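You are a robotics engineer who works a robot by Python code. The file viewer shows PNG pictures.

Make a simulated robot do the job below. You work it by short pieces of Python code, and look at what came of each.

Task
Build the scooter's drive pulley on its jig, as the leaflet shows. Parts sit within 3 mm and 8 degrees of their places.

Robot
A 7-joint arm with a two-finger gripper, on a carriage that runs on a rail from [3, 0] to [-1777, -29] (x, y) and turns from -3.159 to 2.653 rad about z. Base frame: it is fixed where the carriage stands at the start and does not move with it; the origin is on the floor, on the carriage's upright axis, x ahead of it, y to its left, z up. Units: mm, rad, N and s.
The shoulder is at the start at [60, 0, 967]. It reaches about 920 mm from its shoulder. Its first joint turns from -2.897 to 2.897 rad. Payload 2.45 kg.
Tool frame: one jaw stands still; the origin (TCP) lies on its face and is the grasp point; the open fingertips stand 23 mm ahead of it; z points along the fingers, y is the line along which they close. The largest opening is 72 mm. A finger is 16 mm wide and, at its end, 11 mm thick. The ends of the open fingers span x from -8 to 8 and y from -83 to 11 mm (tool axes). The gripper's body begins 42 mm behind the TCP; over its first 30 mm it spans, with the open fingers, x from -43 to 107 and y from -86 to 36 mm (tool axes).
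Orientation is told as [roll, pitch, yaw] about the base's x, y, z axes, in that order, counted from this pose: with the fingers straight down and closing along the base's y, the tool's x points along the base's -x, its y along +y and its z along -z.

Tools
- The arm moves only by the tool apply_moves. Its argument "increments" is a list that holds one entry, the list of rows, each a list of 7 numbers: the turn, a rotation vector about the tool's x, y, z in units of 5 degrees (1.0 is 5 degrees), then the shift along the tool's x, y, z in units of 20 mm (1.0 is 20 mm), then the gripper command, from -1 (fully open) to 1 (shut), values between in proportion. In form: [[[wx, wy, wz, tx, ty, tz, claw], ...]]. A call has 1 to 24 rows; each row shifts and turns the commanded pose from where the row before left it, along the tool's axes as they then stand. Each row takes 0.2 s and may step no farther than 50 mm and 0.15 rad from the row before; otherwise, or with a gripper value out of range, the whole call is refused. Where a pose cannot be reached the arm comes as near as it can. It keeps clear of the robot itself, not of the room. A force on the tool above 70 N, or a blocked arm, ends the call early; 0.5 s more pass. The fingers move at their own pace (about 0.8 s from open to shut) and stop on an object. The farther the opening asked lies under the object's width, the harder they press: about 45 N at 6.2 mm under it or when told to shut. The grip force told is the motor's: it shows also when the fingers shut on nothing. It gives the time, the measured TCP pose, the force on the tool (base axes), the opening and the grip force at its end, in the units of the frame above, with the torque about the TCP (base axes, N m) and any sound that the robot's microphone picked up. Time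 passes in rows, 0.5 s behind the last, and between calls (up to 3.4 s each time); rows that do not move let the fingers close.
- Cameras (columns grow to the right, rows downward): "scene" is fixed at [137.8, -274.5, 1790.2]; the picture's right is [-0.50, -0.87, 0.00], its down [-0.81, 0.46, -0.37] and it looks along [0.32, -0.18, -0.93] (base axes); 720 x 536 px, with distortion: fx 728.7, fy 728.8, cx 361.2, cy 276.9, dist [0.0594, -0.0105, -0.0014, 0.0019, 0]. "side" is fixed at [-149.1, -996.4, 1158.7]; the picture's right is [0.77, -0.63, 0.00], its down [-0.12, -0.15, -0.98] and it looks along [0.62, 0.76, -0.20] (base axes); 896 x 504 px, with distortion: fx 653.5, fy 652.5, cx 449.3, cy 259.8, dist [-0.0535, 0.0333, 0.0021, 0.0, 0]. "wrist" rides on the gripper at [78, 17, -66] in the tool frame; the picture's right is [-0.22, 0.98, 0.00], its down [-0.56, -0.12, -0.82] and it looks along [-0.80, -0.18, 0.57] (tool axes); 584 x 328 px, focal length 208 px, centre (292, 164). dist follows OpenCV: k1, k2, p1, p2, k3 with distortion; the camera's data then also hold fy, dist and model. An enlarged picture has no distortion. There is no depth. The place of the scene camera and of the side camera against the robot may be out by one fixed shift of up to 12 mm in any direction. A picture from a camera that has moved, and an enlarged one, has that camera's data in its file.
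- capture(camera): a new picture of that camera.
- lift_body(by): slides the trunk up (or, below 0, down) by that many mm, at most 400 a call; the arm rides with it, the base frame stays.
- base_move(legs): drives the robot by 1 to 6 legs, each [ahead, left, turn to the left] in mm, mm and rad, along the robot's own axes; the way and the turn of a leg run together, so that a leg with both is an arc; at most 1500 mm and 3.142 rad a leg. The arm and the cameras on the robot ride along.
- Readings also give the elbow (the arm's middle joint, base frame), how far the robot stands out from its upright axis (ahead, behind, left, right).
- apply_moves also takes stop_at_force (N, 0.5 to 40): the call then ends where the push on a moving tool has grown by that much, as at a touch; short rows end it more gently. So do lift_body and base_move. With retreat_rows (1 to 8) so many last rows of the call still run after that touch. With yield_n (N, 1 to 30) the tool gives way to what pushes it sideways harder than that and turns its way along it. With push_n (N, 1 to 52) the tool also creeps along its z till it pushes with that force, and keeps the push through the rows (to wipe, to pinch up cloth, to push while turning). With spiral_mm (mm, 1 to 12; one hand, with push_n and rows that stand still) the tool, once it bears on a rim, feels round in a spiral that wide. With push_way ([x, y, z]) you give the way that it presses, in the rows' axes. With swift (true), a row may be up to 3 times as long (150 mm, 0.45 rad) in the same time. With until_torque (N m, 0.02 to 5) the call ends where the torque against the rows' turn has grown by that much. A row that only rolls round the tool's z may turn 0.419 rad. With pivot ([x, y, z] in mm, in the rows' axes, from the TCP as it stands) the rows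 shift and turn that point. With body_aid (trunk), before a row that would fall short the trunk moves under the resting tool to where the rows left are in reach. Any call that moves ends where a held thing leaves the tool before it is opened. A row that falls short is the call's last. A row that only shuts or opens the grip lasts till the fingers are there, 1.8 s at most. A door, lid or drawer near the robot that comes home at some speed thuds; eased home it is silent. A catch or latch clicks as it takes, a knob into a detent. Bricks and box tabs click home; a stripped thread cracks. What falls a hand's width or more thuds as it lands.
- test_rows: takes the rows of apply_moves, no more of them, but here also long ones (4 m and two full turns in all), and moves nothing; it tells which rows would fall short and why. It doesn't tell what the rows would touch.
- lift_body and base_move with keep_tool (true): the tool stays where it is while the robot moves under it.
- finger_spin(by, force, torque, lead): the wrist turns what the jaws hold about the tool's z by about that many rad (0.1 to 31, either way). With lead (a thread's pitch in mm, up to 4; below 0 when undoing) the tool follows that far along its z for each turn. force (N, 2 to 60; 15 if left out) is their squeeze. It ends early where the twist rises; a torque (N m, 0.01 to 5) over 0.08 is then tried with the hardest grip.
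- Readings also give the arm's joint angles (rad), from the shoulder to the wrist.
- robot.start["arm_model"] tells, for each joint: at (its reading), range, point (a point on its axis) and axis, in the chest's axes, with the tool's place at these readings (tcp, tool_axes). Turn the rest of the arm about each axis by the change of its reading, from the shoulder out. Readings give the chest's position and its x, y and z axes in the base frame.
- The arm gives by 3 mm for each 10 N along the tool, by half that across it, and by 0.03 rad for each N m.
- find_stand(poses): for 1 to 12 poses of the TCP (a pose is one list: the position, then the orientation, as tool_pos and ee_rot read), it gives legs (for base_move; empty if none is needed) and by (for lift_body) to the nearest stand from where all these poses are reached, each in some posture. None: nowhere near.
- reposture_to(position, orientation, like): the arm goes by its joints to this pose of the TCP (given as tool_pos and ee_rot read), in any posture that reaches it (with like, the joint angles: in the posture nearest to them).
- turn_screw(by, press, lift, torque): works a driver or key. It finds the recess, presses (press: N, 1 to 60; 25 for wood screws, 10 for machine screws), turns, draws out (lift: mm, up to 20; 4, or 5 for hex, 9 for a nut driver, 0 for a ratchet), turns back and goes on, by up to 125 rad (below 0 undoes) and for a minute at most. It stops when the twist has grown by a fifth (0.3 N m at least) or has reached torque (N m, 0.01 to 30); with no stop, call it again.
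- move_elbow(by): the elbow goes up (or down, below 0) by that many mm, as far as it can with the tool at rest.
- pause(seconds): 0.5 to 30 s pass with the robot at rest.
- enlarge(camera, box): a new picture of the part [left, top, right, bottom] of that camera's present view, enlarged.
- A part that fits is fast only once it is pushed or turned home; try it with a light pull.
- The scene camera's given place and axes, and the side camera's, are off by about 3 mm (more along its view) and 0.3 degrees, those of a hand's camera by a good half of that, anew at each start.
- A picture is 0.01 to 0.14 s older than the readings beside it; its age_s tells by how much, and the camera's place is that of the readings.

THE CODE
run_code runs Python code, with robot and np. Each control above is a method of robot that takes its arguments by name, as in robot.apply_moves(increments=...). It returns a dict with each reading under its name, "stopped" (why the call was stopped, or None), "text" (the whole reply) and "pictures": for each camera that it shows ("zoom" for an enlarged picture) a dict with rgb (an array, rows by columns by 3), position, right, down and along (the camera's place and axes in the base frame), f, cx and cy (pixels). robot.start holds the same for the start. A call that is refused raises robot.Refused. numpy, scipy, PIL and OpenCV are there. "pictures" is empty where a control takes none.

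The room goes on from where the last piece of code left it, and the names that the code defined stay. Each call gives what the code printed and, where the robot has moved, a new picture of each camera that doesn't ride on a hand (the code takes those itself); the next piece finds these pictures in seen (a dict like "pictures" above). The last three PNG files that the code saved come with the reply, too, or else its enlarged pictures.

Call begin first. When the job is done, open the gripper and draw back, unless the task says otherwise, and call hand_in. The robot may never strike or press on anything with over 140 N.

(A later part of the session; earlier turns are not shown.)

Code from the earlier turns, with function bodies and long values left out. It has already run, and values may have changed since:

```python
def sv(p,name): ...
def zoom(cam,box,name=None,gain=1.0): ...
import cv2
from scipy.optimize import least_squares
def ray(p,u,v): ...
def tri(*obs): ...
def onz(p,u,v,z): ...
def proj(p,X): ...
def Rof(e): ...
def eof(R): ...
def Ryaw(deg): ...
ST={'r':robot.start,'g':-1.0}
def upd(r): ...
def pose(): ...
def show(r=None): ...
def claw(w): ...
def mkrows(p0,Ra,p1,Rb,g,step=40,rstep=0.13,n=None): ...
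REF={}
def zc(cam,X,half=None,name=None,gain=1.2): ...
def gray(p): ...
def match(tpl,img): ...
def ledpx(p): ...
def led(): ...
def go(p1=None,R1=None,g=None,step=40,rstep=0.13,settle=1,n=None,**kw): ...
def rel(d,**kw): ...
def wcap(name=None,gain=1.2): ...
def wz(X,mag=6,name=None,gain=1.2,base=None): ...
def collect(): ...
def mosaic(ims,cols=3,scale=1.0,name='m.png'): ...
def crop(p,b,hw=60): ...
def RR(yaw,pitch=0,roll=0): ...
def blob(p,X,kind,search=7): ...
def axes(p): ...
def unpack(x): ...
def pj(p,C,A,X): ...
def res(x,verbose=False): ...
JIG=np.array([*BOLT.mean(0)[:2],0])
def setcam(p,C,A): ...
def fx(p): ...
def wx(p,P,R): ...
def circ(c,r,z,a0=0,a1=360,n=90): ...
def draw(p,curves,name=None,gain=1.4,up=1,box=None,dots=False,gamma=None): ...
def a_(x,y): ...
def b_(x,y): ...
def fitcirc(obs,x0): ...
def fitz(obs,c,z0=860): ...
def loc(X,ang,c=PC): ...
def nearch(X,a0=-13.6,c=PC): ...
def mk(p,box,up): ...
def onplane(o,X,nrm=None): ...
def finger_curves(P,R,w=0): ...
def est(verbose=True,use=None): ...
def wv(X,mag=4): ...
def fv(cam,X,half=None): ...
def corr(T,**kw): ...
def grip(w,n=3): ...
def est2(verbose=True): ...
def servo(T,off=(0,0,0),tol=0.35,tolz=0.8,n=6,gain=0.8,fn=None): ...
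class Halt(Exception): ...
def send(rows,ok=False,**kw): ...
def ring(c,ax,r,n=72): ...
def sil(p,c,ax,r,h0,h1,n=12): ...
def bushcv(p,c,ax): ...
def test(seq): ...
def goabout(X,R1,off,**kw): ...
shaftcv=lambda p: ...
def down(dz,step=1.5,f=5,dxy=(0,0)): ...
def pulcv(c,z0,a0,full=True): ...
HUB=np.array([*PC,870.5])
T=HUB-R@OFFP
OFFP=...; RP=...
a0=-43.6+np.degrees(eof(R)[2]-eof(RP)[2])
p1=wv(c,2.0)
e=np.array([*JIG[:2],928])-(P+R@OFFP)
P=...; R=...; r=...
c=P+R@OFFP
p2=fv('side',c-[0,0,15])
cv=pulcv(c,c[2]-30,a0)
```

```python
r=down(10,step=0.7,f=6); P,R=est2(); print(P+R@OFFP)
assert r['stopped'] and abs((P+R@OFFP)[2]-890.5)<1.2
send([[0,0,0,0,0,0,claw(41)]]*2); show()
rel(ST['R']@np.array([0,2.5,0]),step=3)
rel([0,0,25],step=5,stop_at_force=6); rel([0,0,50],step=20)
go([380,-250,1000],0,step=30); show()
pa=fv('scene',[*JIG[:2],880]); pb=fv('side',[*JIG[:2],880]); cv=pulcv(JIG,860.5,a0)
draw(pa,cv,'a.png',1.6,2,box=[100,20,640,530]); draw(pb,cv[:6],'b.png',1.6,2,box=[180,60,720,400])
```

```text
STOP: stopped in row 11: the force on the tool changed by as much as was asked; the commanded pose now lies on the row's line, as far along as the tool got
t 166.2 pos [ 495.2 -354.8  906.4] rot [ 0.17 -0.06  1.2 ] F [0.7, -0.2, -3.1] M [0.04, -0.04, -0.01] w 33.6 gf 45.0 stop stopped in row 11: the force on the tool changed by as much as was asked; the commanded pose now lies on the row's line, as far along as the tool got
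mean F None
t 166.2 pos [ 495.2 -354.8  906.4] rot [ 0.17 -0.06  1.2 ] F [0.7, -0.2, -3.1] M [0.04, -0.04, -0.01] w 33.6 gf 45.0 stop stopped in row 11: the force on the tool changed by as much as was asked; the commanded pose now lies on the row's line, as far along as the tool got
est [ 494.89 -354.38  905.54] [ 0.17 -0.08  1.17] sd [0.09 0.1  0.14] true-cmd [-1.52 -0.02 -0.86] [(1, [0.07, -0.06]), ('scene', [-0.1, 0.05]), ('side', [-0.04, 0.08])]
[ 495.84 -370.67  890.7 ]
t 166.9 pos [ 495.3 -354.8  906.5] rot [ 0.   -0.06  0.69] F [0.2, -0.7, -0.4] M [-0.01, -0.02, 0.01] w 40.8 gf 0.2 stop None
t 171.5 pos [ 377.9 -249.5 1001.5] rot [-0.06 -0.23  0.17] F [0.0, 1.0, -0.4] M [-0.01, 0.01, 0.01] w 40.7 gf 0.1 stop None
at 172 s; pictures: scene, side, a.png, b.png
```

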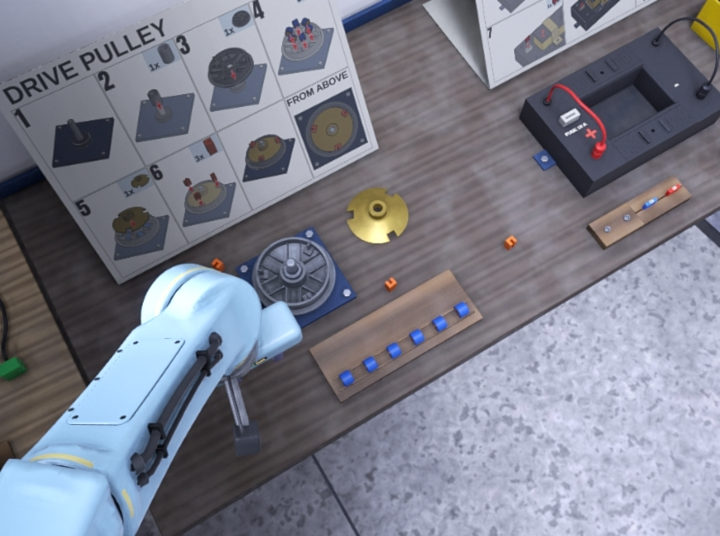

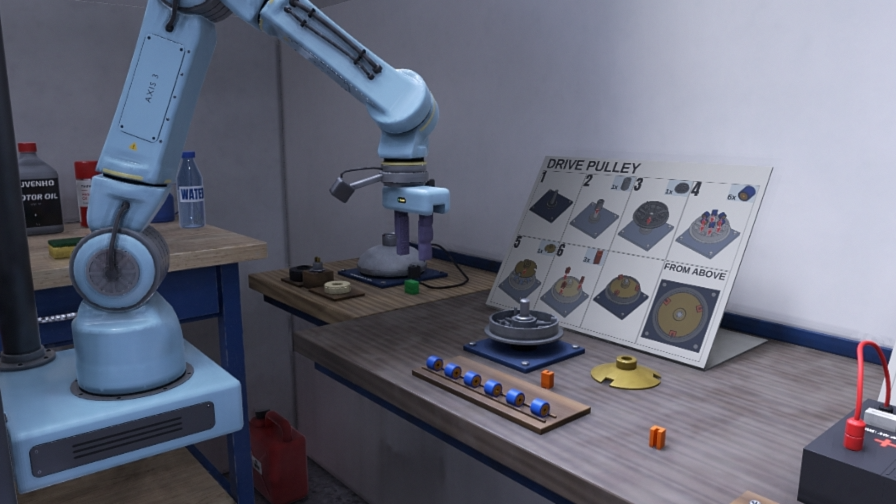

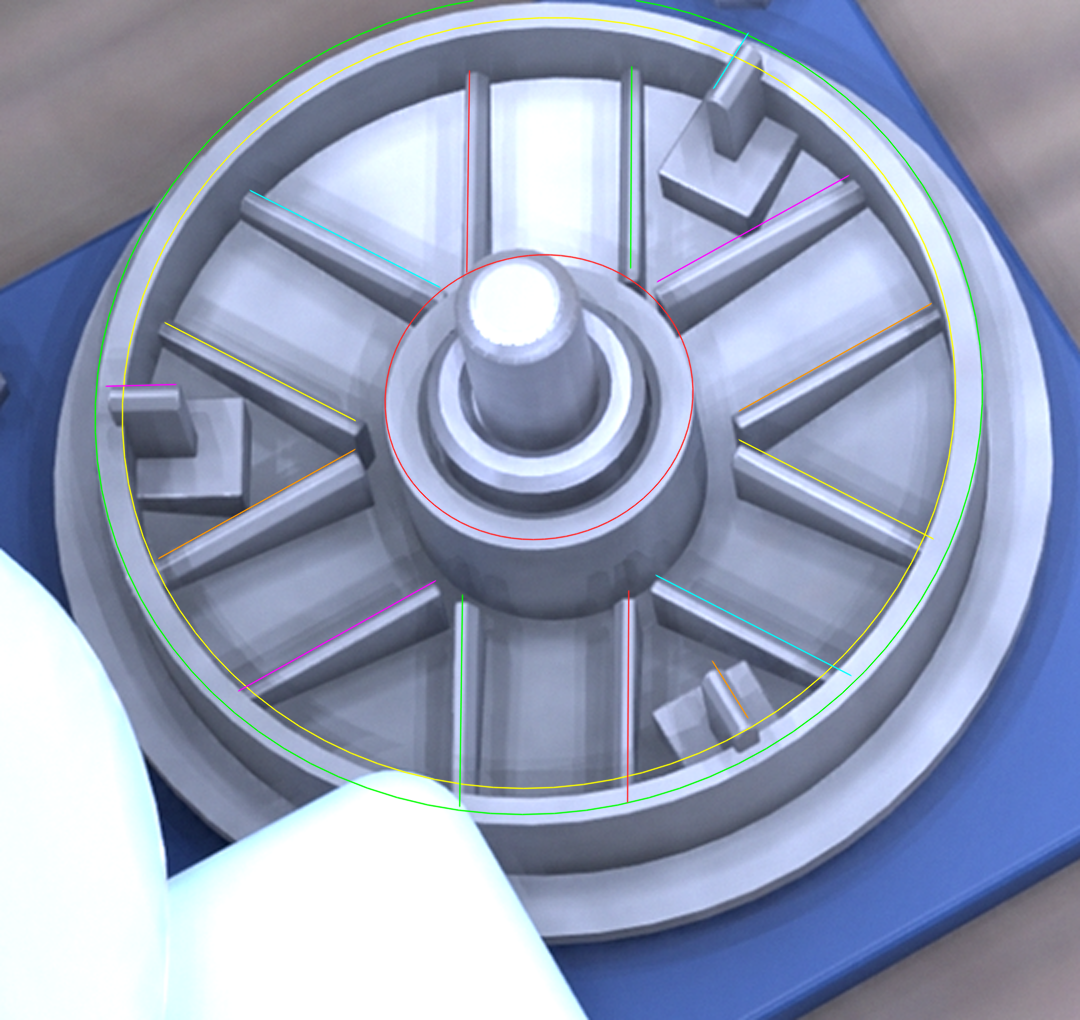

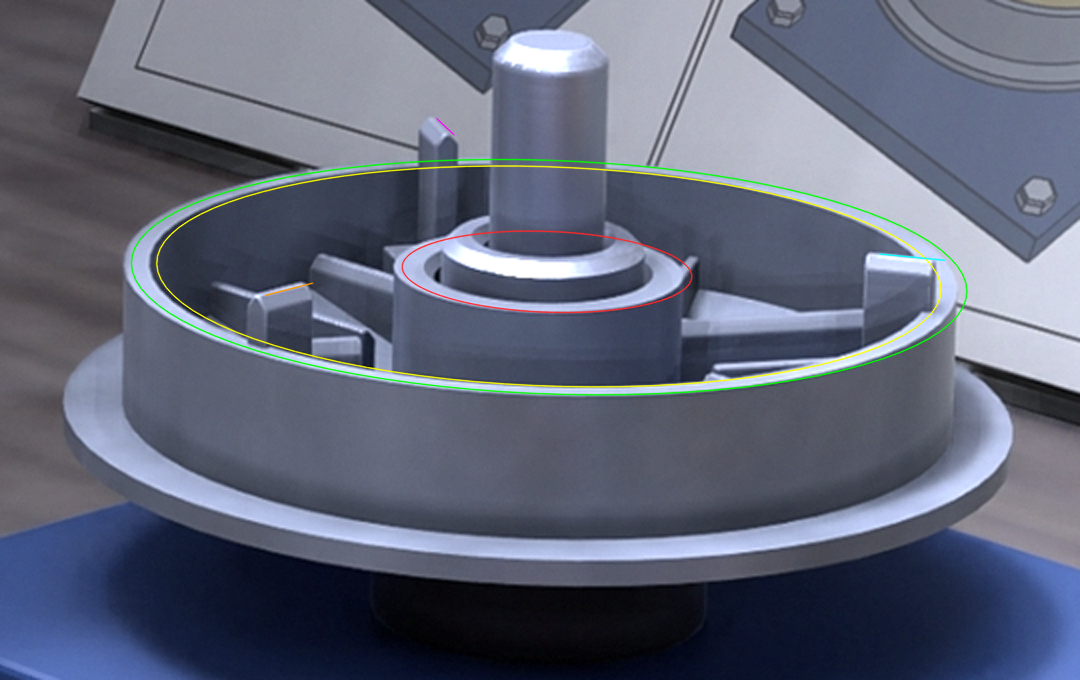

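```python
from scipy.ndimage import map_coordinates, gaussian_filter
def edgefit(model,x0,pics,rng=(1.6,0.9,0.5,0.4),sig=1.0,prior=None,chan=None):
    """model(x,p)-> list of 3D polylines; fits x to the strongest edges near them"""
    x=np.array(x0,float)
    ims=[gaussian_filter(np.log(p['rgb'].astype(float)+12) if chan is None else chan(p),(sig,sig,0)) for p in pics]
    for rg in rng:
        tg=[]
        for p,im in zip(pics,ims):
            cs=model(x,p); Q=[];Nn=[];S=[]
            for c in cs:
                q=proj(p,c); t=np.gradient(q,axis=0); t/=np.linalg.norm(t,axis=1,keepdims=True)+1e-9
                Q.append(q); Nn.append(np.stack([-t[:,1],t[:,0]],1)); S.append(p['f']/((c-p['position'])@p['along']))
            if not cs: tg.append(None); continue
            Q=np.vstack(Q);Nn=np.vstack(Nn);S=np.concatenate(S)
            ss=np.linspace(-1,1,41)[None,:]*(rg*S)[:,None]
            U=Q[:,None,:]+ss[...,None]*Nn[:,None,:]
            def smp(V): return np.stack([map_coordinates(im[...,k],[V[...,1],V[...,0]],order=1,mode='nearest') for k in range(im.shape[2])],-1)
            g=np.linalg.norm(smp(U+Nn[:,None,:]*0.7)-smp(U-Nn[:,None,:]*0.7),axis=-1)
            k=g.argmax(1); i=np.arange(len(k)); gm=g[i,k]
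            ok=(k>0)&(k<40)&(gm>0.03)&(Q[:,0]>3)&(Q[:,1]>3)&(Q[:,0]<im.shape[1]-4)&(Q[:,1]<im.shape[0]-4)
            tg.append((U[i,k],Nn,S,ok*np.sqrt(np.clip(gm/0.15,0,1))))
        def f(y):
            r=[]
            for p,t in zip(pics,tg):
                if t is None: continue
                q=proj(p,np.vstack(model(y,p))); r.append(((q-t[0])*t[1]).sum(1)/t[2]*t[3])
            if prior is not None: r.append((y-np.array(x0))/np.array(prior)*0.15)
            return np.concatenate(r)
        s=least_squares(lambda d:f(x+d),np.zeros(len(x)),loss='cauchy',f_scale=0.15,diff_step=None); x=x+s.x
    return x,float(np.median(np.abs(s.fun[s.fun!=0])))
def pulrings(x,p): return [circ(x[:2],r,x[2]+30) for r in (17,49,46)]
x,e=edgefit(pulrings,[495.85,-370.7,860.5],[pa,pb]); print(x,e); PJ=x.copy()
# rollers
def rolcv(x,p,L=15.0,r=9.0):
    c=x[:3]; ax=np.array([np.cos(np.radians(x[3])),np.sin(np.radians(x[3])),0]); 
    if len(x)>4: L,r=x[4:6]
    sg=np.sign((p['position']-c)@ax) if 'sg' not in p else p['sg']
    return sil(p,c,ax,r,-L/2+1.2,L/2-1.2,14)+[ring(c+sg*ax*L/2,ax,6.55,40)]
r1s,r1d=REF['r1']['scene'],REF['r1']['side']
a=mk(r1s,[100,100],2); b=mk(r1d,[130,80],2)
for qa,qb in [((183,546),(403,260)),((469,377),(623,356)),((749,210),(859,457))]:
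    print('far face',onz(*a(*qa),857.5),'near face',onz(*b(*qb),857.5),onz(*b(*qb),856.5))
print(tri(a(66,521),b(222,272)), tri(a(147,657),b(205,279)))
print('width',np.linalg.norm(onz(*a(145,478),857.5)-onz(*a(222,613),857.5)),'len',np.linalg.norm(onz(*a(145,478),857.5)-onz(*a(258,412),857.5)))
```

```text
[ 495.82 -370.91  860.6 ] 0.06261768771332794
far face [ 340.75 -356.65  857.5 ] near face [ 340.96 -371.4   857.5 ] [ 342.62 -369.29  856.5 ]
far face [ 341.33 -392.77  857.5 ] near face [ 341.23 -407.63  857.5 ] [ 342.9  -405.64  856.5 ]
far face [ 342.07 -428.72  857.5 ] near face [ 341.86 -443.55  857.5 ] [ 343.53 -441.69  856.5 ]
(array([ 345.48, -344.21,  849.11]), [6.79, 6.79]) (array([ 333.15, -347.59,  850.42]), [0.6, 0.6])
width 17.087103013003702 len 14.207454045582265
at 172 s; pictures: none, as the robot has not moved
```

```python
ROL=[]; ims=[]
for k in range(6):
    x0=[340.85+0.56*k,-364.05-36*k,857.5,90.9]
    ps=[fv('scene',x0[:3]),fv('side',x0[:3])]
    x,e=edgefit(rolcv,x0+[15,9],ps,rng=(1.0,0.6,0.4)); print(k,x,e); ROL.append(x)
    ims+= [draw(ps[0],rolcv(x,ps[0]),gain=1.1,up=2,box=[300,210,420,330]),draw(ps[1],rolcv(x,ps[1]),gain=1.1,up=2,box=[388,193,508,313])]
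mosaic(ims,6,1,'a.png')
R=Ryaw(0.9); OFFP=np.array([0,-17.6,14.3]); HUB=np.array([*PJ[:2],890.6]); T=HUB-R@OFFP
go(T+[0,0,70],R,g=claw(42),step=30); go(T+[0,0,12],step=10,settle=2)
P,R=servo(T+[0,0,12],tol=0.6,n=4)
r=down(P[2]-905.3,step=1.5,f=5); P,R=est2(); print('hub in tool',R.T@(HUB-P))
```

```text
0 [ 341.02 -364.14  857.55   90.89   14.83    8.86] 0.059457791538988336
1 [ 341.55 -400.12  857.5    90.79   14.73    8.83] 0.07412865244913353
2 [ 342.09 -436.1   857.48   90.87   14.71    8.83] 0.07877578992133527
3 [ 342.64 -471.98  857.43   91.1    14.63    8.83] 0.065131214042708
4 [ 343.15 -507.94  857.39   91.05   14.77    8.83] 0.059565867857587725
5 [ 344.79 -544.16  857.14   92.16   14.18    9.14] 0.053099564860724965
servo 3 err [ 0.33 -0.96 -1.26] rot [ 0.15 -0.09  0.57] true-cmd [-1.98  0.3  -0.17]
mean F [-0.17, -0.24, -0.03]
t 179.4 pos [ 495.4 -351.   904.9] rot [ 0.11 -0.06  0.57] F [0.6, 0.2, 0.3] M [-0.01, 0.03, -0.01] w 41.9 gf 0.0 stop None
est [ 495.7  -352.25  905.18] [ 0.16 -0.08  0.62] sd [0.09 0.11 0.14] true-cmd [-1.49  0.41 -0.3 ] [(1, [0.05, -0.03]), ('scene', [-0.15, 0.02]), ('side', [-0.02, 0.06])]
hub in tool [  0.11 -18.71  14.52]
at 179 s; pictures: scene, side, a.png
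```

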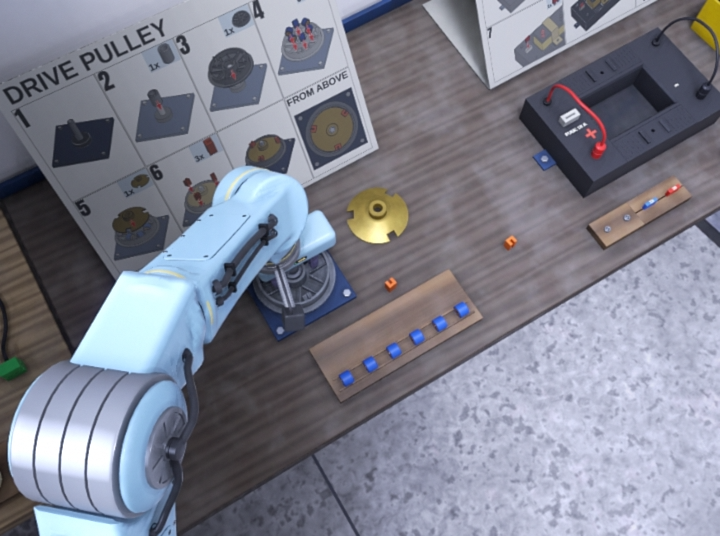

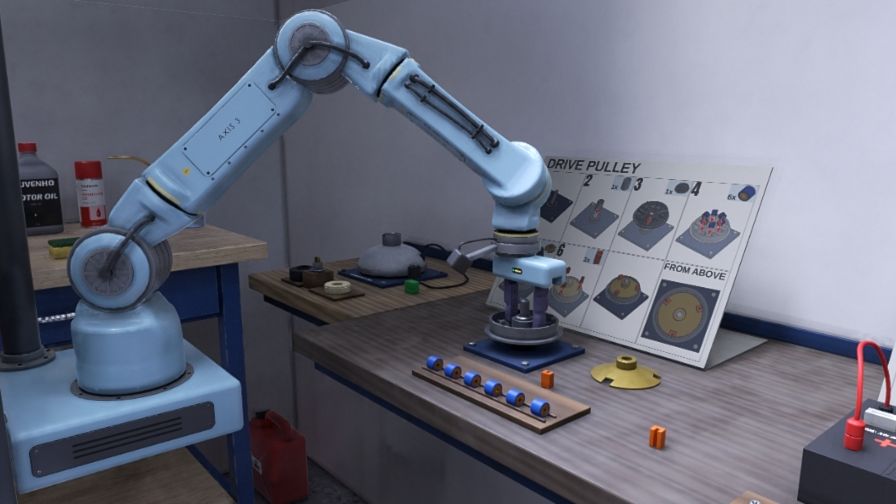

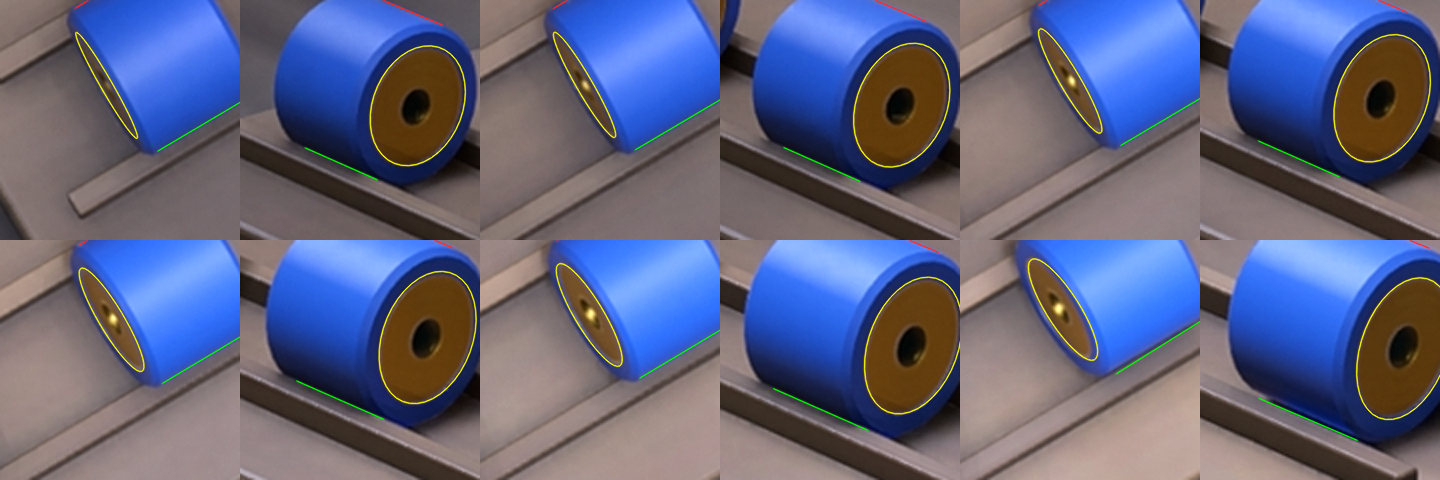

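```python
rel([0,-2.2,0],step=1,settle=2); P,R=est2()
send([[0,0,0,0,0,0,1]]*2); show()
def pulfit(x0=None,wr=True):
    ps=[fv('side',[*JIG[:2],880])]
    if wr: ps.append(wv([*JIG[:2],890],2))
    return edgefit(pulrings,PJ if x0 is None else x0,ps,rng=(1.3,0.8,0.5,0.4),prior=[2,2,0.05])
for i in range(6):
    P,R=est2(False); x,e=pulfit(); PJ=x; err=JIG[:2]-x[:2]; print(i,x,e,err,ST['r']['mean force'],R.T@(np.array([*x[:2],890.6])-P))
    if np.linalg.norm(err)<0.3: break
    rel([*(err*0.9),0],settle=2)
```

```text
est [ 495.58 -354.46  905.2 ] [ 0.15 -0.11  0.59] sd [0.09 0.1  0.14] true-cmd [-1.61  0.39 -0.27] [(1, [0.07, -0.05]), ('scene', [-0.11, 0.06]), ('side', [-0.05, 0.05])]
t 181.5 pos [ 494.9 -354.3  905.1] rot [ 0.06 -0.06  1.03] F [-0.3, -0.5, 0.3] M [-0.01, -0.03, 0.01] w 33.6 gf 44.5 stop None
0 [ 495.98 -370.91  860.5 ] 0.10786036353181101 [ 0.89 -0.5 ] [0.26, 0.38, 0.04] [ -0.18 -16.38  14.5 ]
1 [ 497.14 -370.6   860.49] 0.09583970310346773 [-0.27 -0.81] [-0.4, -0.32, 0.78] [ -0.11 -16.3   14.5 ]
2 [ 497.58 -371.56  860.5 ] 0.09423403423826225 [-0.71  0.14] [-0.29, 0.91, 0.83] [ -0.14 -16.28  14.49]
3 [ 497.32 -372.12  860.48] 0.0887474103935838 [-0.45  0.7 ] [0.15, 0.87, 0.09] [ -0.18 -16.28  14.4 ]
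4 [ 496.46 -372.07  860.48] 0.10897429933011919 [0.41 0.65] [1.37, 1.18, 0.0] [ -0.12 -16.26  14.45]
5 [ 495.99 -371.12  860.48] 0.08936265305349277 [ 0.88 -0.29] [0.35, -1.09, 0.07] [ -0.18 -16.33  14.45]
at 186 s; pictures: scene, side, 824_zoom.png, 825_zoom.png, 826_zoom.png
```

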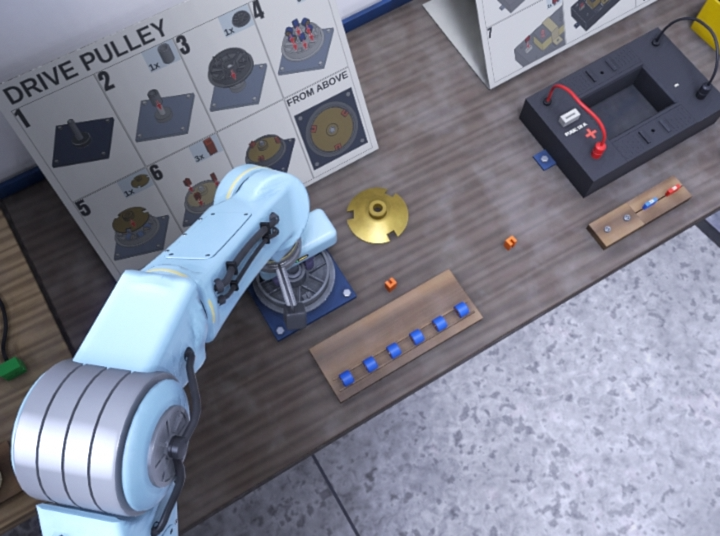

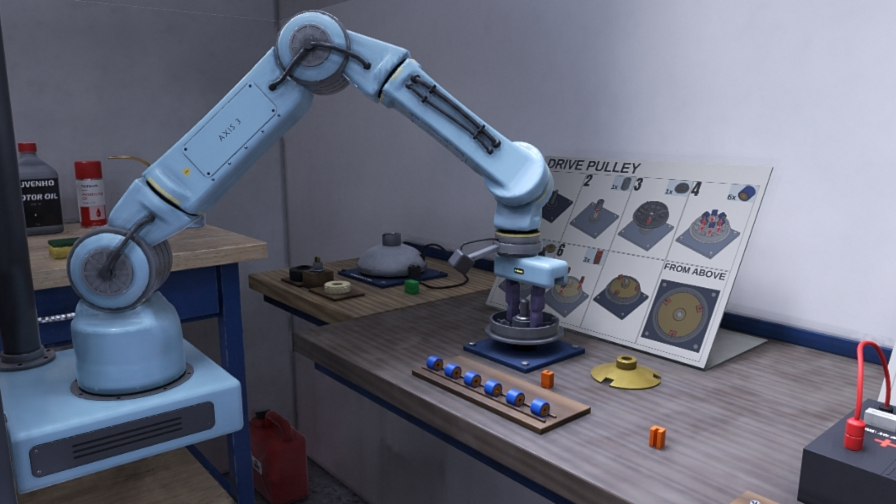

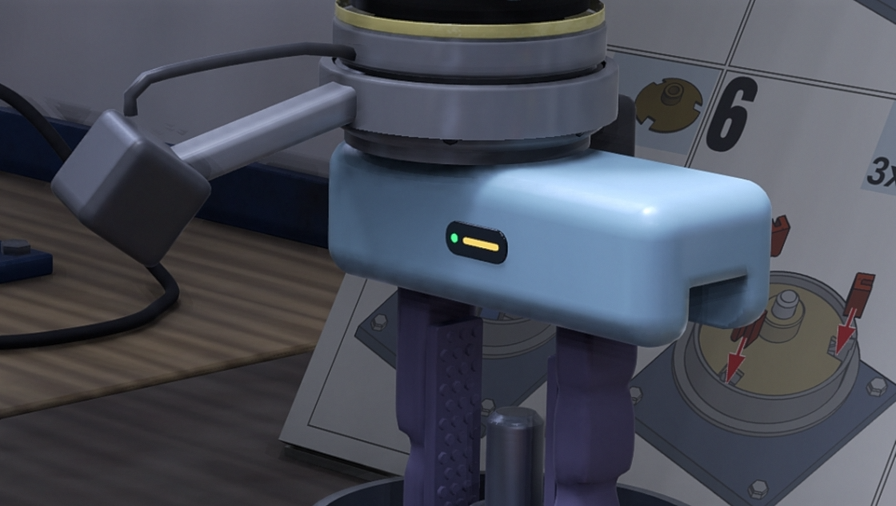

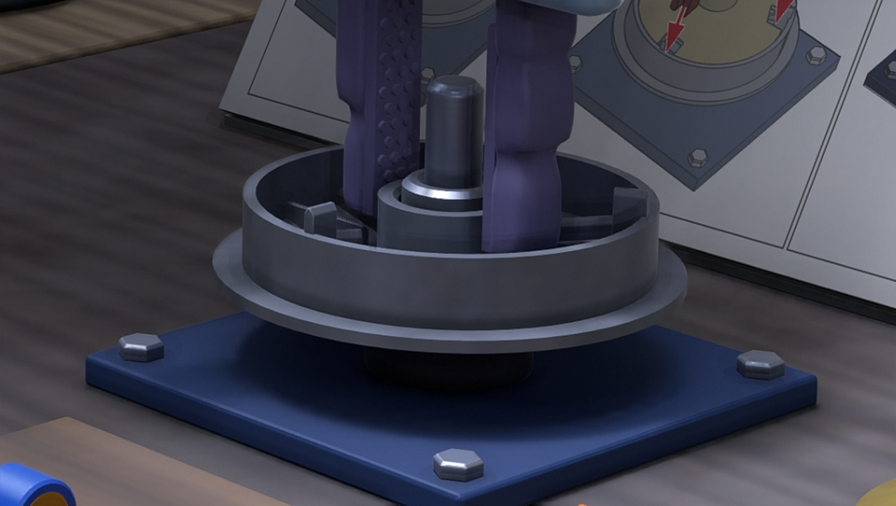

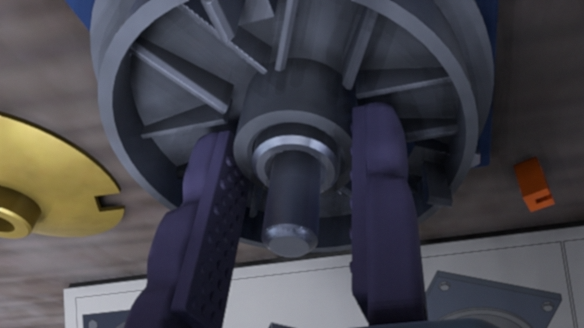

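```python
for i in range(14):
    P,R=est2(False); PJ[:2]=(P+R@np.array([-0.15,-16.3,14.45]))[:2]; x,e=pulfit(); PJ=x; err=JIG[:2]-x[:2]; print(i,x,err,ST['r']['mean force'],P-ST['P'])
    if np.linalg.norm(err)<0.3: break
    rel([*(err*0.4),0],settle=2)
send([[0,0,0,0,0,0,claw(41)]]*2); show()
rel(ST['R']@np.array([0,2.5,0]),step=3)
rel([0,0,25],step=5,stop_at_force=6); rel([0,0,50],step=20)
go([350,-250,990],0,step=30); show()
pa=fv('scene',[*JIG[:2],880]); pb=fv('side',[*JIG[:2],880])
PJ,e=edgefit(pulrings,PJ,[pa,pb]); print(PJ,e)
def rect(p,c,z,half=55,k=9,ang=0):
    """top view of the plane z about c; direction ang (deg) points up"""
    n=int(2*half*k); s=(np.arange(n)-(n-1)/2)/k; V,U=np.meshgrid(-s,-s); a=np.radians(ang)
    X=np.stack([c[0]+U*np.cos(a)-V*np.sin(a),c[1]+U*np.sin(a)+V*np.cos(a),np.full_like(U,z)],-1)
    q=proj(p,X.reshape(-1,3)).reshape(n,n,2).astype(np.float32)
    return cv2.remap(p['rgb'],q[...,0],q[...,1],cv2.INTER_CUBIC)
cv=pulcv(PJ,PJ[2],a0)
draw(pa,cv,'a.png',1.1,2,box=[100,20,640,530]); draw(pb,cv[:6],'b.png',1.6,2,box=[180,60,720,400])
```

```text
0 [ 497.14 -370.72  860.49] [-0.27 -0.69] [-1.26, -0.35, 0.78] [-1.16  0.48 -0.35]
1 [ 497.25 -370.72  860.51] [-0.38 -0.69] [0.03, 0.01, 0.04] [-0.97  0.75 -0.31]
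2 [ 496.82 -371.65  860.65] [0.05 0.24] [-0.12, -0.21, 0.08] [-1.21  0.06 -0.16]
t 189.0 pos [ 496.5 -355.8  905.8] rot [ 0.11 -0.06  1.03] F [-0.1, 0.2, -0.3] M [0.01, 0.0, 0.0] w 40.2 gf 0.1 stop None
t 194.0 pos [ 351.7 -247.7  990.7] rot [ 0.11 -0.4  -0.11] F [0.2, 0.3, 0.1] M [0.0, -0.02, -0.01] w 40.2 gf 0.1 stop None
[ 496.54 -371.94  860.59] 0.062018454829745204
at 194 s; pictures: scene, side, a.png, b.png
```

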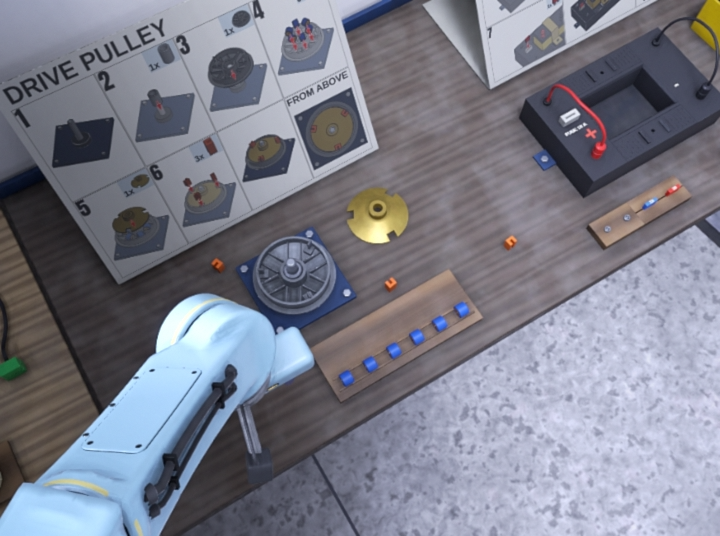

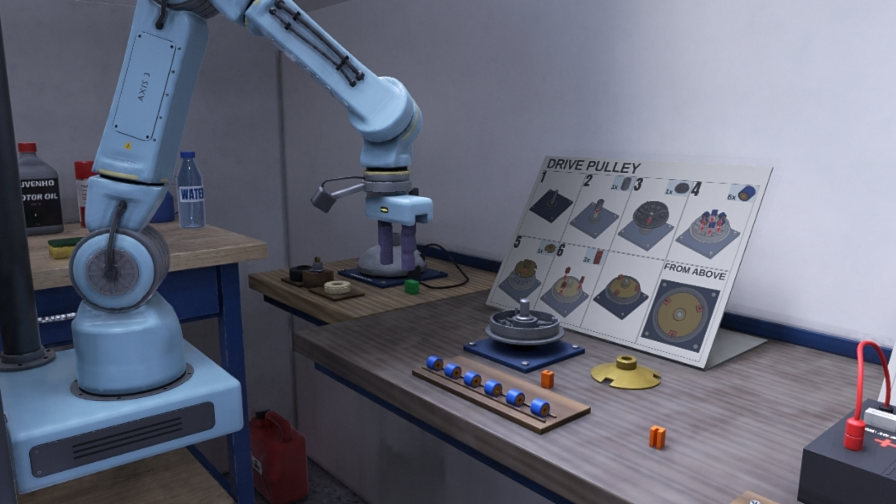

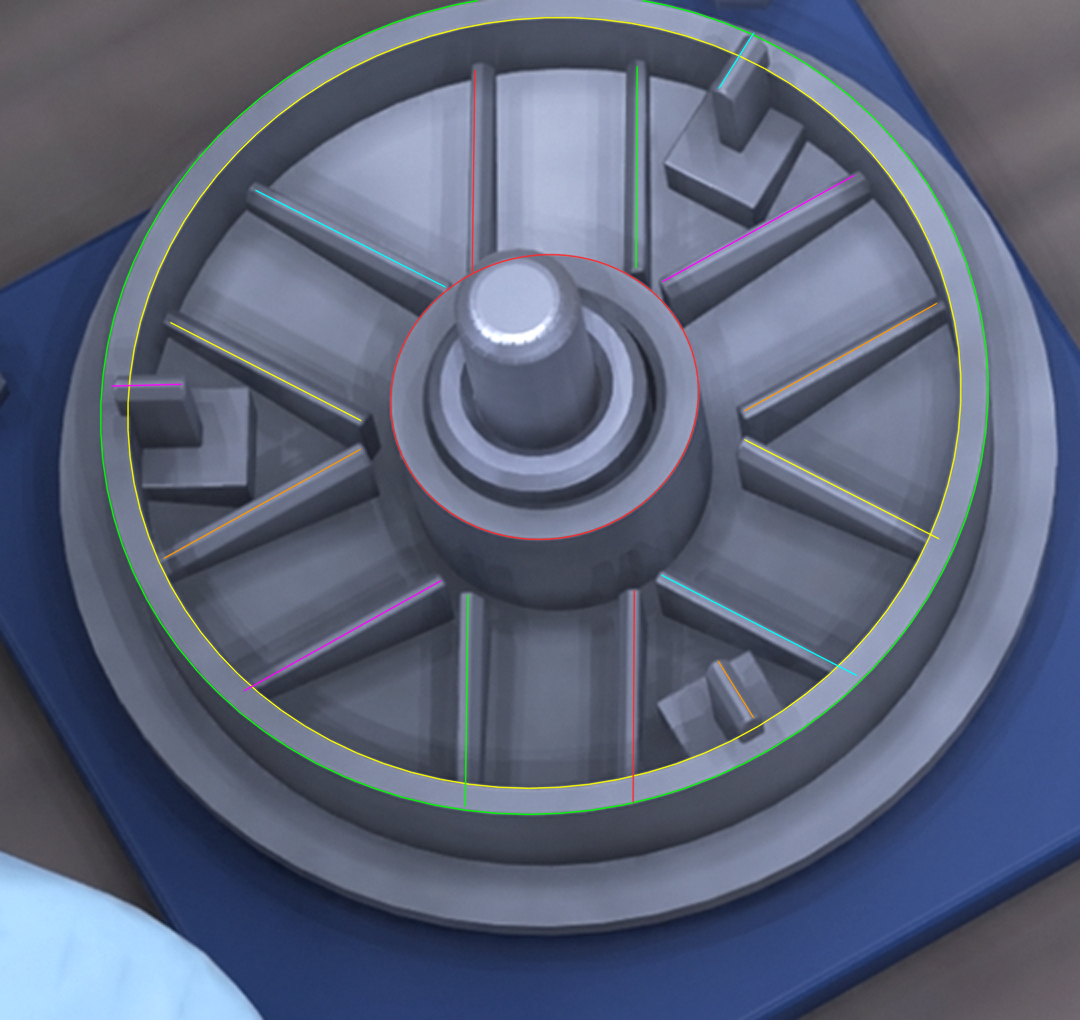

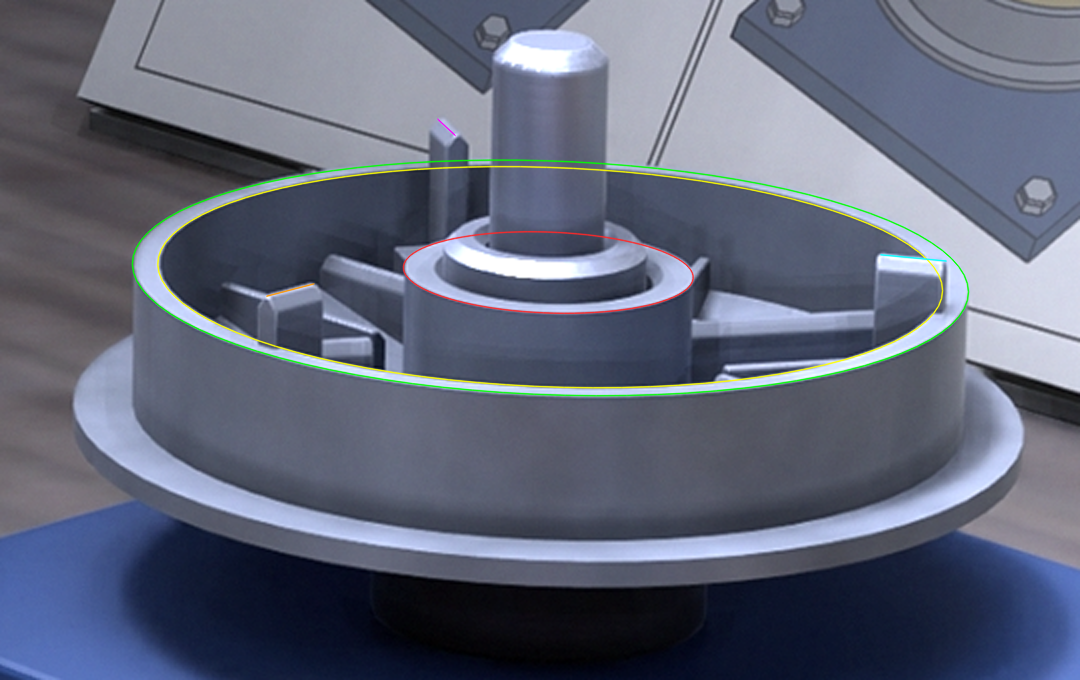

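```python
a=mk(pa,[100,20],2); A0=-58.95; Z0=860.6
def onr(o,c,r,far):
    C,d=ray(*o); oc=C[:2]-c[:2]; A=d[:2]@d[:2]; B=2*oc@d[:2]; Cc=oc@oc-r*r; t=(-B+(1 if far else -1)*np.sqrt(B*B-4*A*Cc))/2/A; return C+t*d
print('floor at hub',onr(a(556,608),PJ,17,False)[2]-Z0,'floor at rim',onr(a(560,69),PJ,46,True)[2]-Z0, onr(a(380,105),PJ,46,True)[2]-Z0)
def ploc(X,ang):
    d=X[:2]-PJ[:2]; t=np.radians(ang); return np.array([d@[np.cos(t),np.sin(t)],d@[-np.sin(t),np.cos(t)],X[2]-Z0])
print('seat',[ploc(onz(*a(*q),Z0+20),A0) for q in [(665,165),(755,208),(805,124)]])
print('seat',[ploc(onz(*a(*q),Z0+20),A0+120) for q in [(248,389),(247,484),(146,485)]])
im=rect(pa,PJ,Z0+19,ang=A0+30); sv(np.clip(im*1.2,0,255).astype(np.uint8),'a.png')
pr=im[int((55-40)*9):int((55-30)*9)].astype(float).mean((0,2)); v=(np.arange(990)-494.5)/9
print([(round(-v[i],1),int(pr[i])) for i in range(395,595,3)])
```

```text
floor at hub 8.746868246129452 floor at rim 15.889992142207234 17.435441519684673
seat [array([33.84,  5.28, 20.  ]), array([34.13, -6.3 , 20.  ]), array([45.8 , -6.06, 20.  ])]
seat [array([34.05, -5.7 , 20.  ]), array([33.88,  5.74, 20.  ]), array([45.11,  5.59, 20.  ])]
[(np.float64(11.1), 151), (np.float64(10.7), 150), (np.float64(10.4), 151), (np.float64(10.1), 148), (np.float64(9.7), 116), (np.float64(9.4), 137), (np.float64(9.1), 135), (np.float64(8.7), 122), (np.float64(8.4), 101), (np.float64(8.1), 100), (np.float64(7.7), 101), (np.float64(7.4), 87), (np.float64(7.1), 67), (np.float64(6.7), 137), (np.float64(6.4), 164), (np.float64(6.1), 160), (np.float64(5.7), 161), (np.float64(5.4), 156), (np.float64(5.1), 156), (np.float64(4.7), 157), (np.float64(4.4), 158), (np.float64(4.1), 161), (np.float64(3.7), 169), (np.float64(3.4), 170), (np.float64(3.1), 170), (np.float64(2.7), 173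), (np.float64(2.4), 176), (np.float64(2.1), 176), (np.float64(1.7), 176), (np.float64(1.4), 175), (np.float64(1.1), 175), (np.float64(0.7), 175), (np.float64(0.4), 175), (np.float64(0.1), 174), (np.float64(-0.3), 174), (np.float64(-0.6), 174), (np.float64(-0.9), 173), (np.float64(-1.3), 172), (np.float64(-1.6), 172), (np.float64(-1.9), 172), (np.float64(-2.3), 172), (np.float64(-2.6), 171), (np.float64(-2.9), 171), (np.float64(-3.3), 170), (np.float64(-3.6), 166), (np.float64(-3.9), 165), (np.float64(-4.3), 165), (np.float64(-4.6), 159), (np.float64(-4.9), 153), (np.float64(-5.3), 153), (np.float64(-5.6), 152), (np.float64(-5.9), 153), (np.float64(-6.3), 156), (np.float64(-6.6), 154), (np.float64(-6.9), 151), (np.float64(-7.3), 157), (np.float64(-7.6), 142), (np.float64(-7.9), 88), (np.float64(-8.3), 91), (np.float64(-8.6), 104), (np.float64(-8.9), 135), (np.float64(-9.3), 142), (np.float64(-9.6), 140), (np.float64(-9.9), 102), (np.float64(-10.3), 61), (np.float64(-10.6), 119), (np.float64(-10.9), 141)]
at 194 s; pictures: a.png
```

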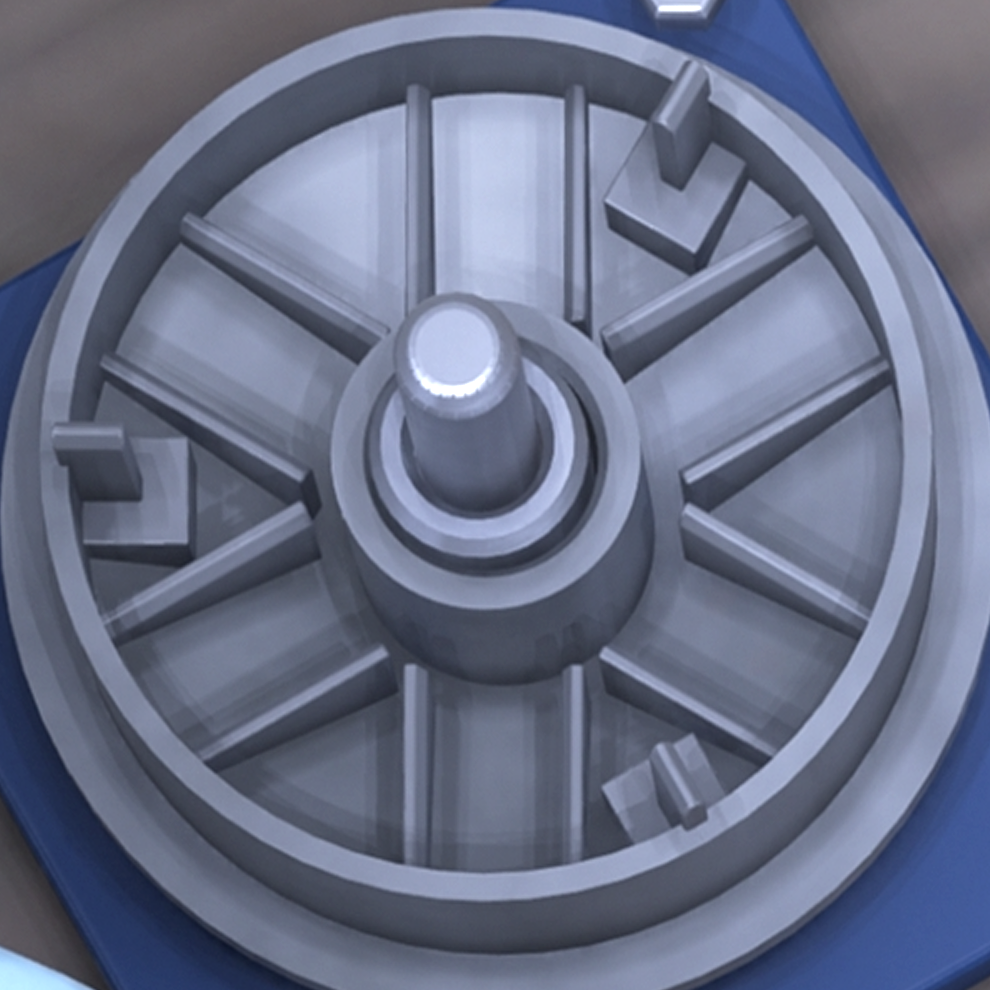

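```python
def rolfit(x0,pics):
    def m(x,p): return rolcv([*x,14.75,8.85],p)
    return edgefit(m,x0,pics,rng=(1.2,0.7,0.4),prior=[2,2,1,2])
def servo(T,off=(0,0,0),tol=0.4,tolz=0.6,n=10,gain=0.5,fn=None,tolx=None,quiet=False):
    """bring tool point off to T; tol is across the jaws (tool y), tolx along tool x"""
    fn=fn or est2; tolx=tolx or tol
    for i in range(n):
        P,R=fn(False); e=np.array(T,float)-(P+R@np.array(off,float)); et=R.T@e
        if abs(et[0])<tolx and abs(et[1])<tol and abs(e[2])<tolz: break
        if i<n-1:
            g=np.where(np.abs(e)>1.2,0.85,gain); rel(e*g,settle=2)
    if not quiet: print('servo',i,'err(tool)',et,'rot',np.degrees(eof(R)),'true-cmd',P-ST['P'])
    return P,R
def estR(verbose=True):
    """pose near the roller being picked: shift the estimate so that the wrist view fits the known roller"""
    return est(verbose)
k=0; RC=ROL[k][:3].copy(); R=Ryaw(0.9); OX=3.0
OFFR=np.array([OX,-8.2,26.5]); T=RC-R@OFFR; print(T)
go(T+[0,0,40],R,g=claw(19.5),step=30); go(T+[0,0,10],step=8,settle=2); show()
P,R=est()
p1=wv(RC,5); p2=fv('side',RC)
draw(p1,rolcv(ROL[k],p1)+finger_curves(P,R,19.5),'a.png',up=1.5); draw(p2,rolcv(ROL[k],p2)+finger_curves(P,R,19.5),'b.png',up=2,box=[250,80,650,380])
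```

```text
[ 343.89 -355.89  884.05]
t 196.8 pos [ 343.3 -355.6  893.8] rot [ 0.11 -0.4   0.97] F [0.4, -0.2, 0.2] M [0.0, 0.03, 0.02] w 19.9 gf 0.1 stop None
est [ 342.82 -355.72  893.  ] [ 0.19 -0.4   0.99] sd [0.2  0.14 0.14] true-cmd [-1.07  0.18 -1.05] [(0, [0.06, -0.19]), (4, [0.1, 0.26]), (5, [-0.57, 2.37]), ('side', [-0.08, 0.04])]
at 197 s; pictures: scene, side, a.png, b.png
```

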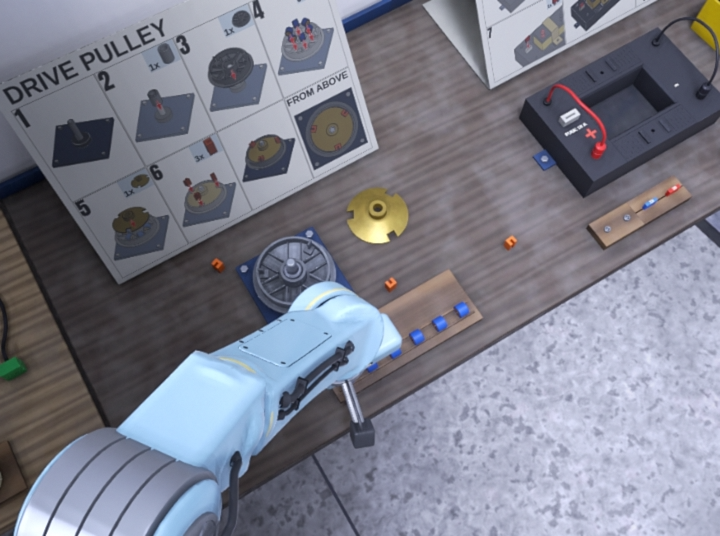

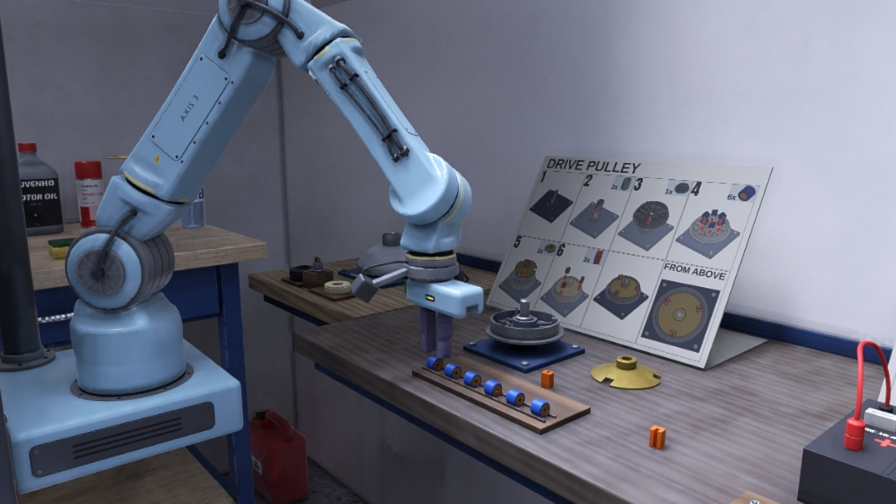

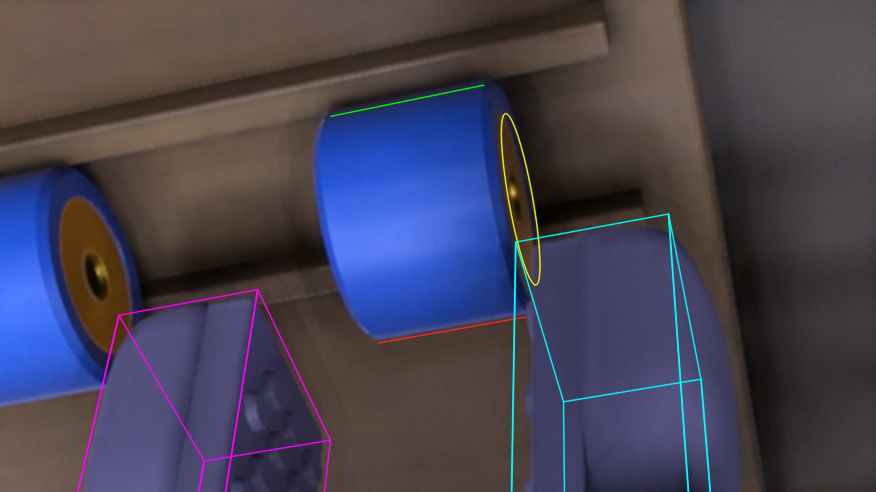

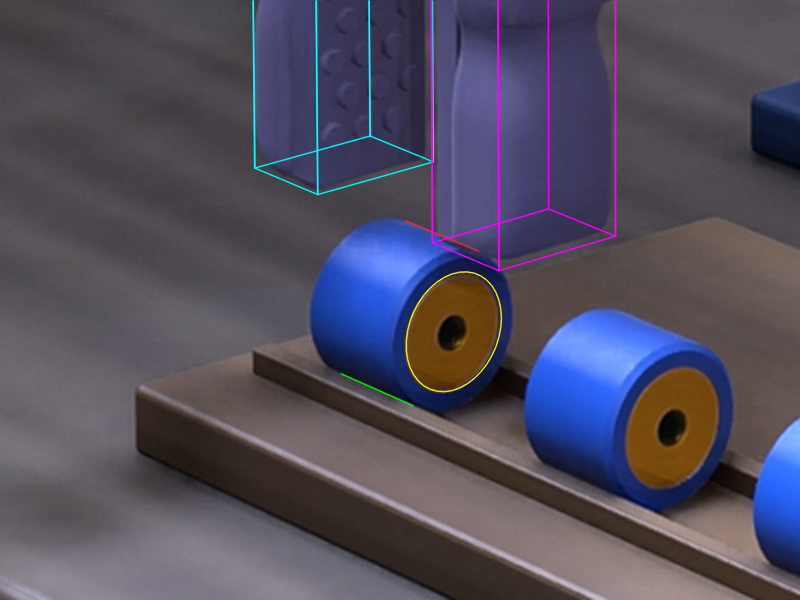

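```python
def est3(verbose=True): return est(verbose,use=[0,1,2,3,4])
def held_roller(name=None):
    P,R=est3(False); c=P+R@ST['off']; yaw=np.degrees(eof(R)[2])
    p1=wv(c,5); p2=fv('side',c)
    def m(x,p):
        cs=rolcv([*x,14.75,8.85],p)
        ax=np.array([np.cos(np.radians(x[3])),np.sin(np.radians(x[3])),0]); out=[]
        # lower half of the visible face ring, and the silhouettes
        rg=cs[2]; low=rg[rg[:,2]<x[2]+1.5]
        return cs[:2]+[rg]
    x,e=edgefit(m,[*c,yaw+90],[p1,p2],rng=(1.0,0.6,0.4),prior=[0.5,0.5,0.5,0.3])
    off=R.T@(x[:3]-P); print('roller in tool',off,'yaw',x[3]-90-yaw,e)
    if name: mosaic([draw(p1,rolcv(x,p1)),draw(p2,rolcv(x,p2),up=1.6,box=[300,150,600,355])],2,1,name)
    return off
def pick_roller(k,ox,RC=None):
    RC=ROL[k][:3].copy() if RC is None else RC; R=Ryaw(0.9)
    OFFR=np.array([ox,-8.0,25.8]); T=RC-R@OFFR
    if np.linalg.norm(ST['P']-T)>15:
        go([*T[:2],max(ST['P'][2],T[2]+45)],R,g=claw(19.5),step=30); go(T+[0,0,10],step=12,settle=2)
    P,R=servo(RC+[0,0,8],OFFR,tol=0.7,tolx=0.9,tolz=1.2,fn=est3)
    r=down((P+R@OFFR)[2]-RC[2],step=1.5,f=4); assert not r['stopped']
    OFFR[1]=-7.6
    P,R=servo(RC,OFFR,tol=0.45,tolx=0.6,tolz=0.35,fn=est3,n=12)
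    send([[0,0,0,0,0,0,1]]*2); show(); P,R=est3(False)
    off=R.T@(RC-P); off[1]=-6.7; ST['off']=off; print('off',off)
    rel([0,0,8],step=2,settle=2); show()
pick_roller(0,3.0)
held_roller('a.png')
```

```text
servo 1 err(tool) [-0.04  0.01  0.6 ] rot [ 0.15 -0.35  0.95] true-cmd [-0.66 -0.05 -0.72]
mean F [-0.09, -0.12, 0.01]
t 199.4 pos [ 343.4 -357.4  881.6] rot [ 0.23 -0.4   0.97] F [0.2, -0.5, 0.1] M [-0.01, 0.02, -0.02] w 19.9 gf 0.1 stop None
servo 0 err(tool) [-0.58  0.35  0.02] rot [ 0.24 -0.38  1.  ] true-cmd [-1.2  -0.83 -0.7 ]
t 200.4 pos [ 343.4 -357.4  881.6] rot [ 0.11 -0.4   0.97] F [-0.3, -0.1, -0.4] M [-0.01, 0.01, 0.02] w 12.6 gf 44.9 stop None
off [ 2.54 -6.7  25.77]
t 201.7 pos [ 342.4 -357.3  892.8] rot [ 0.11 -0.4   0.97] F [0.5, 0.5, 1.3] M [0.0, -0.02, -0.04] w 12.6 gf 44.6 stop None
roller in tool [ 3.43 -7.12 25.21] yaw 0.11314007719800201 0.06054001443384833
at 202 s; pictures: scene, side, a.png
```

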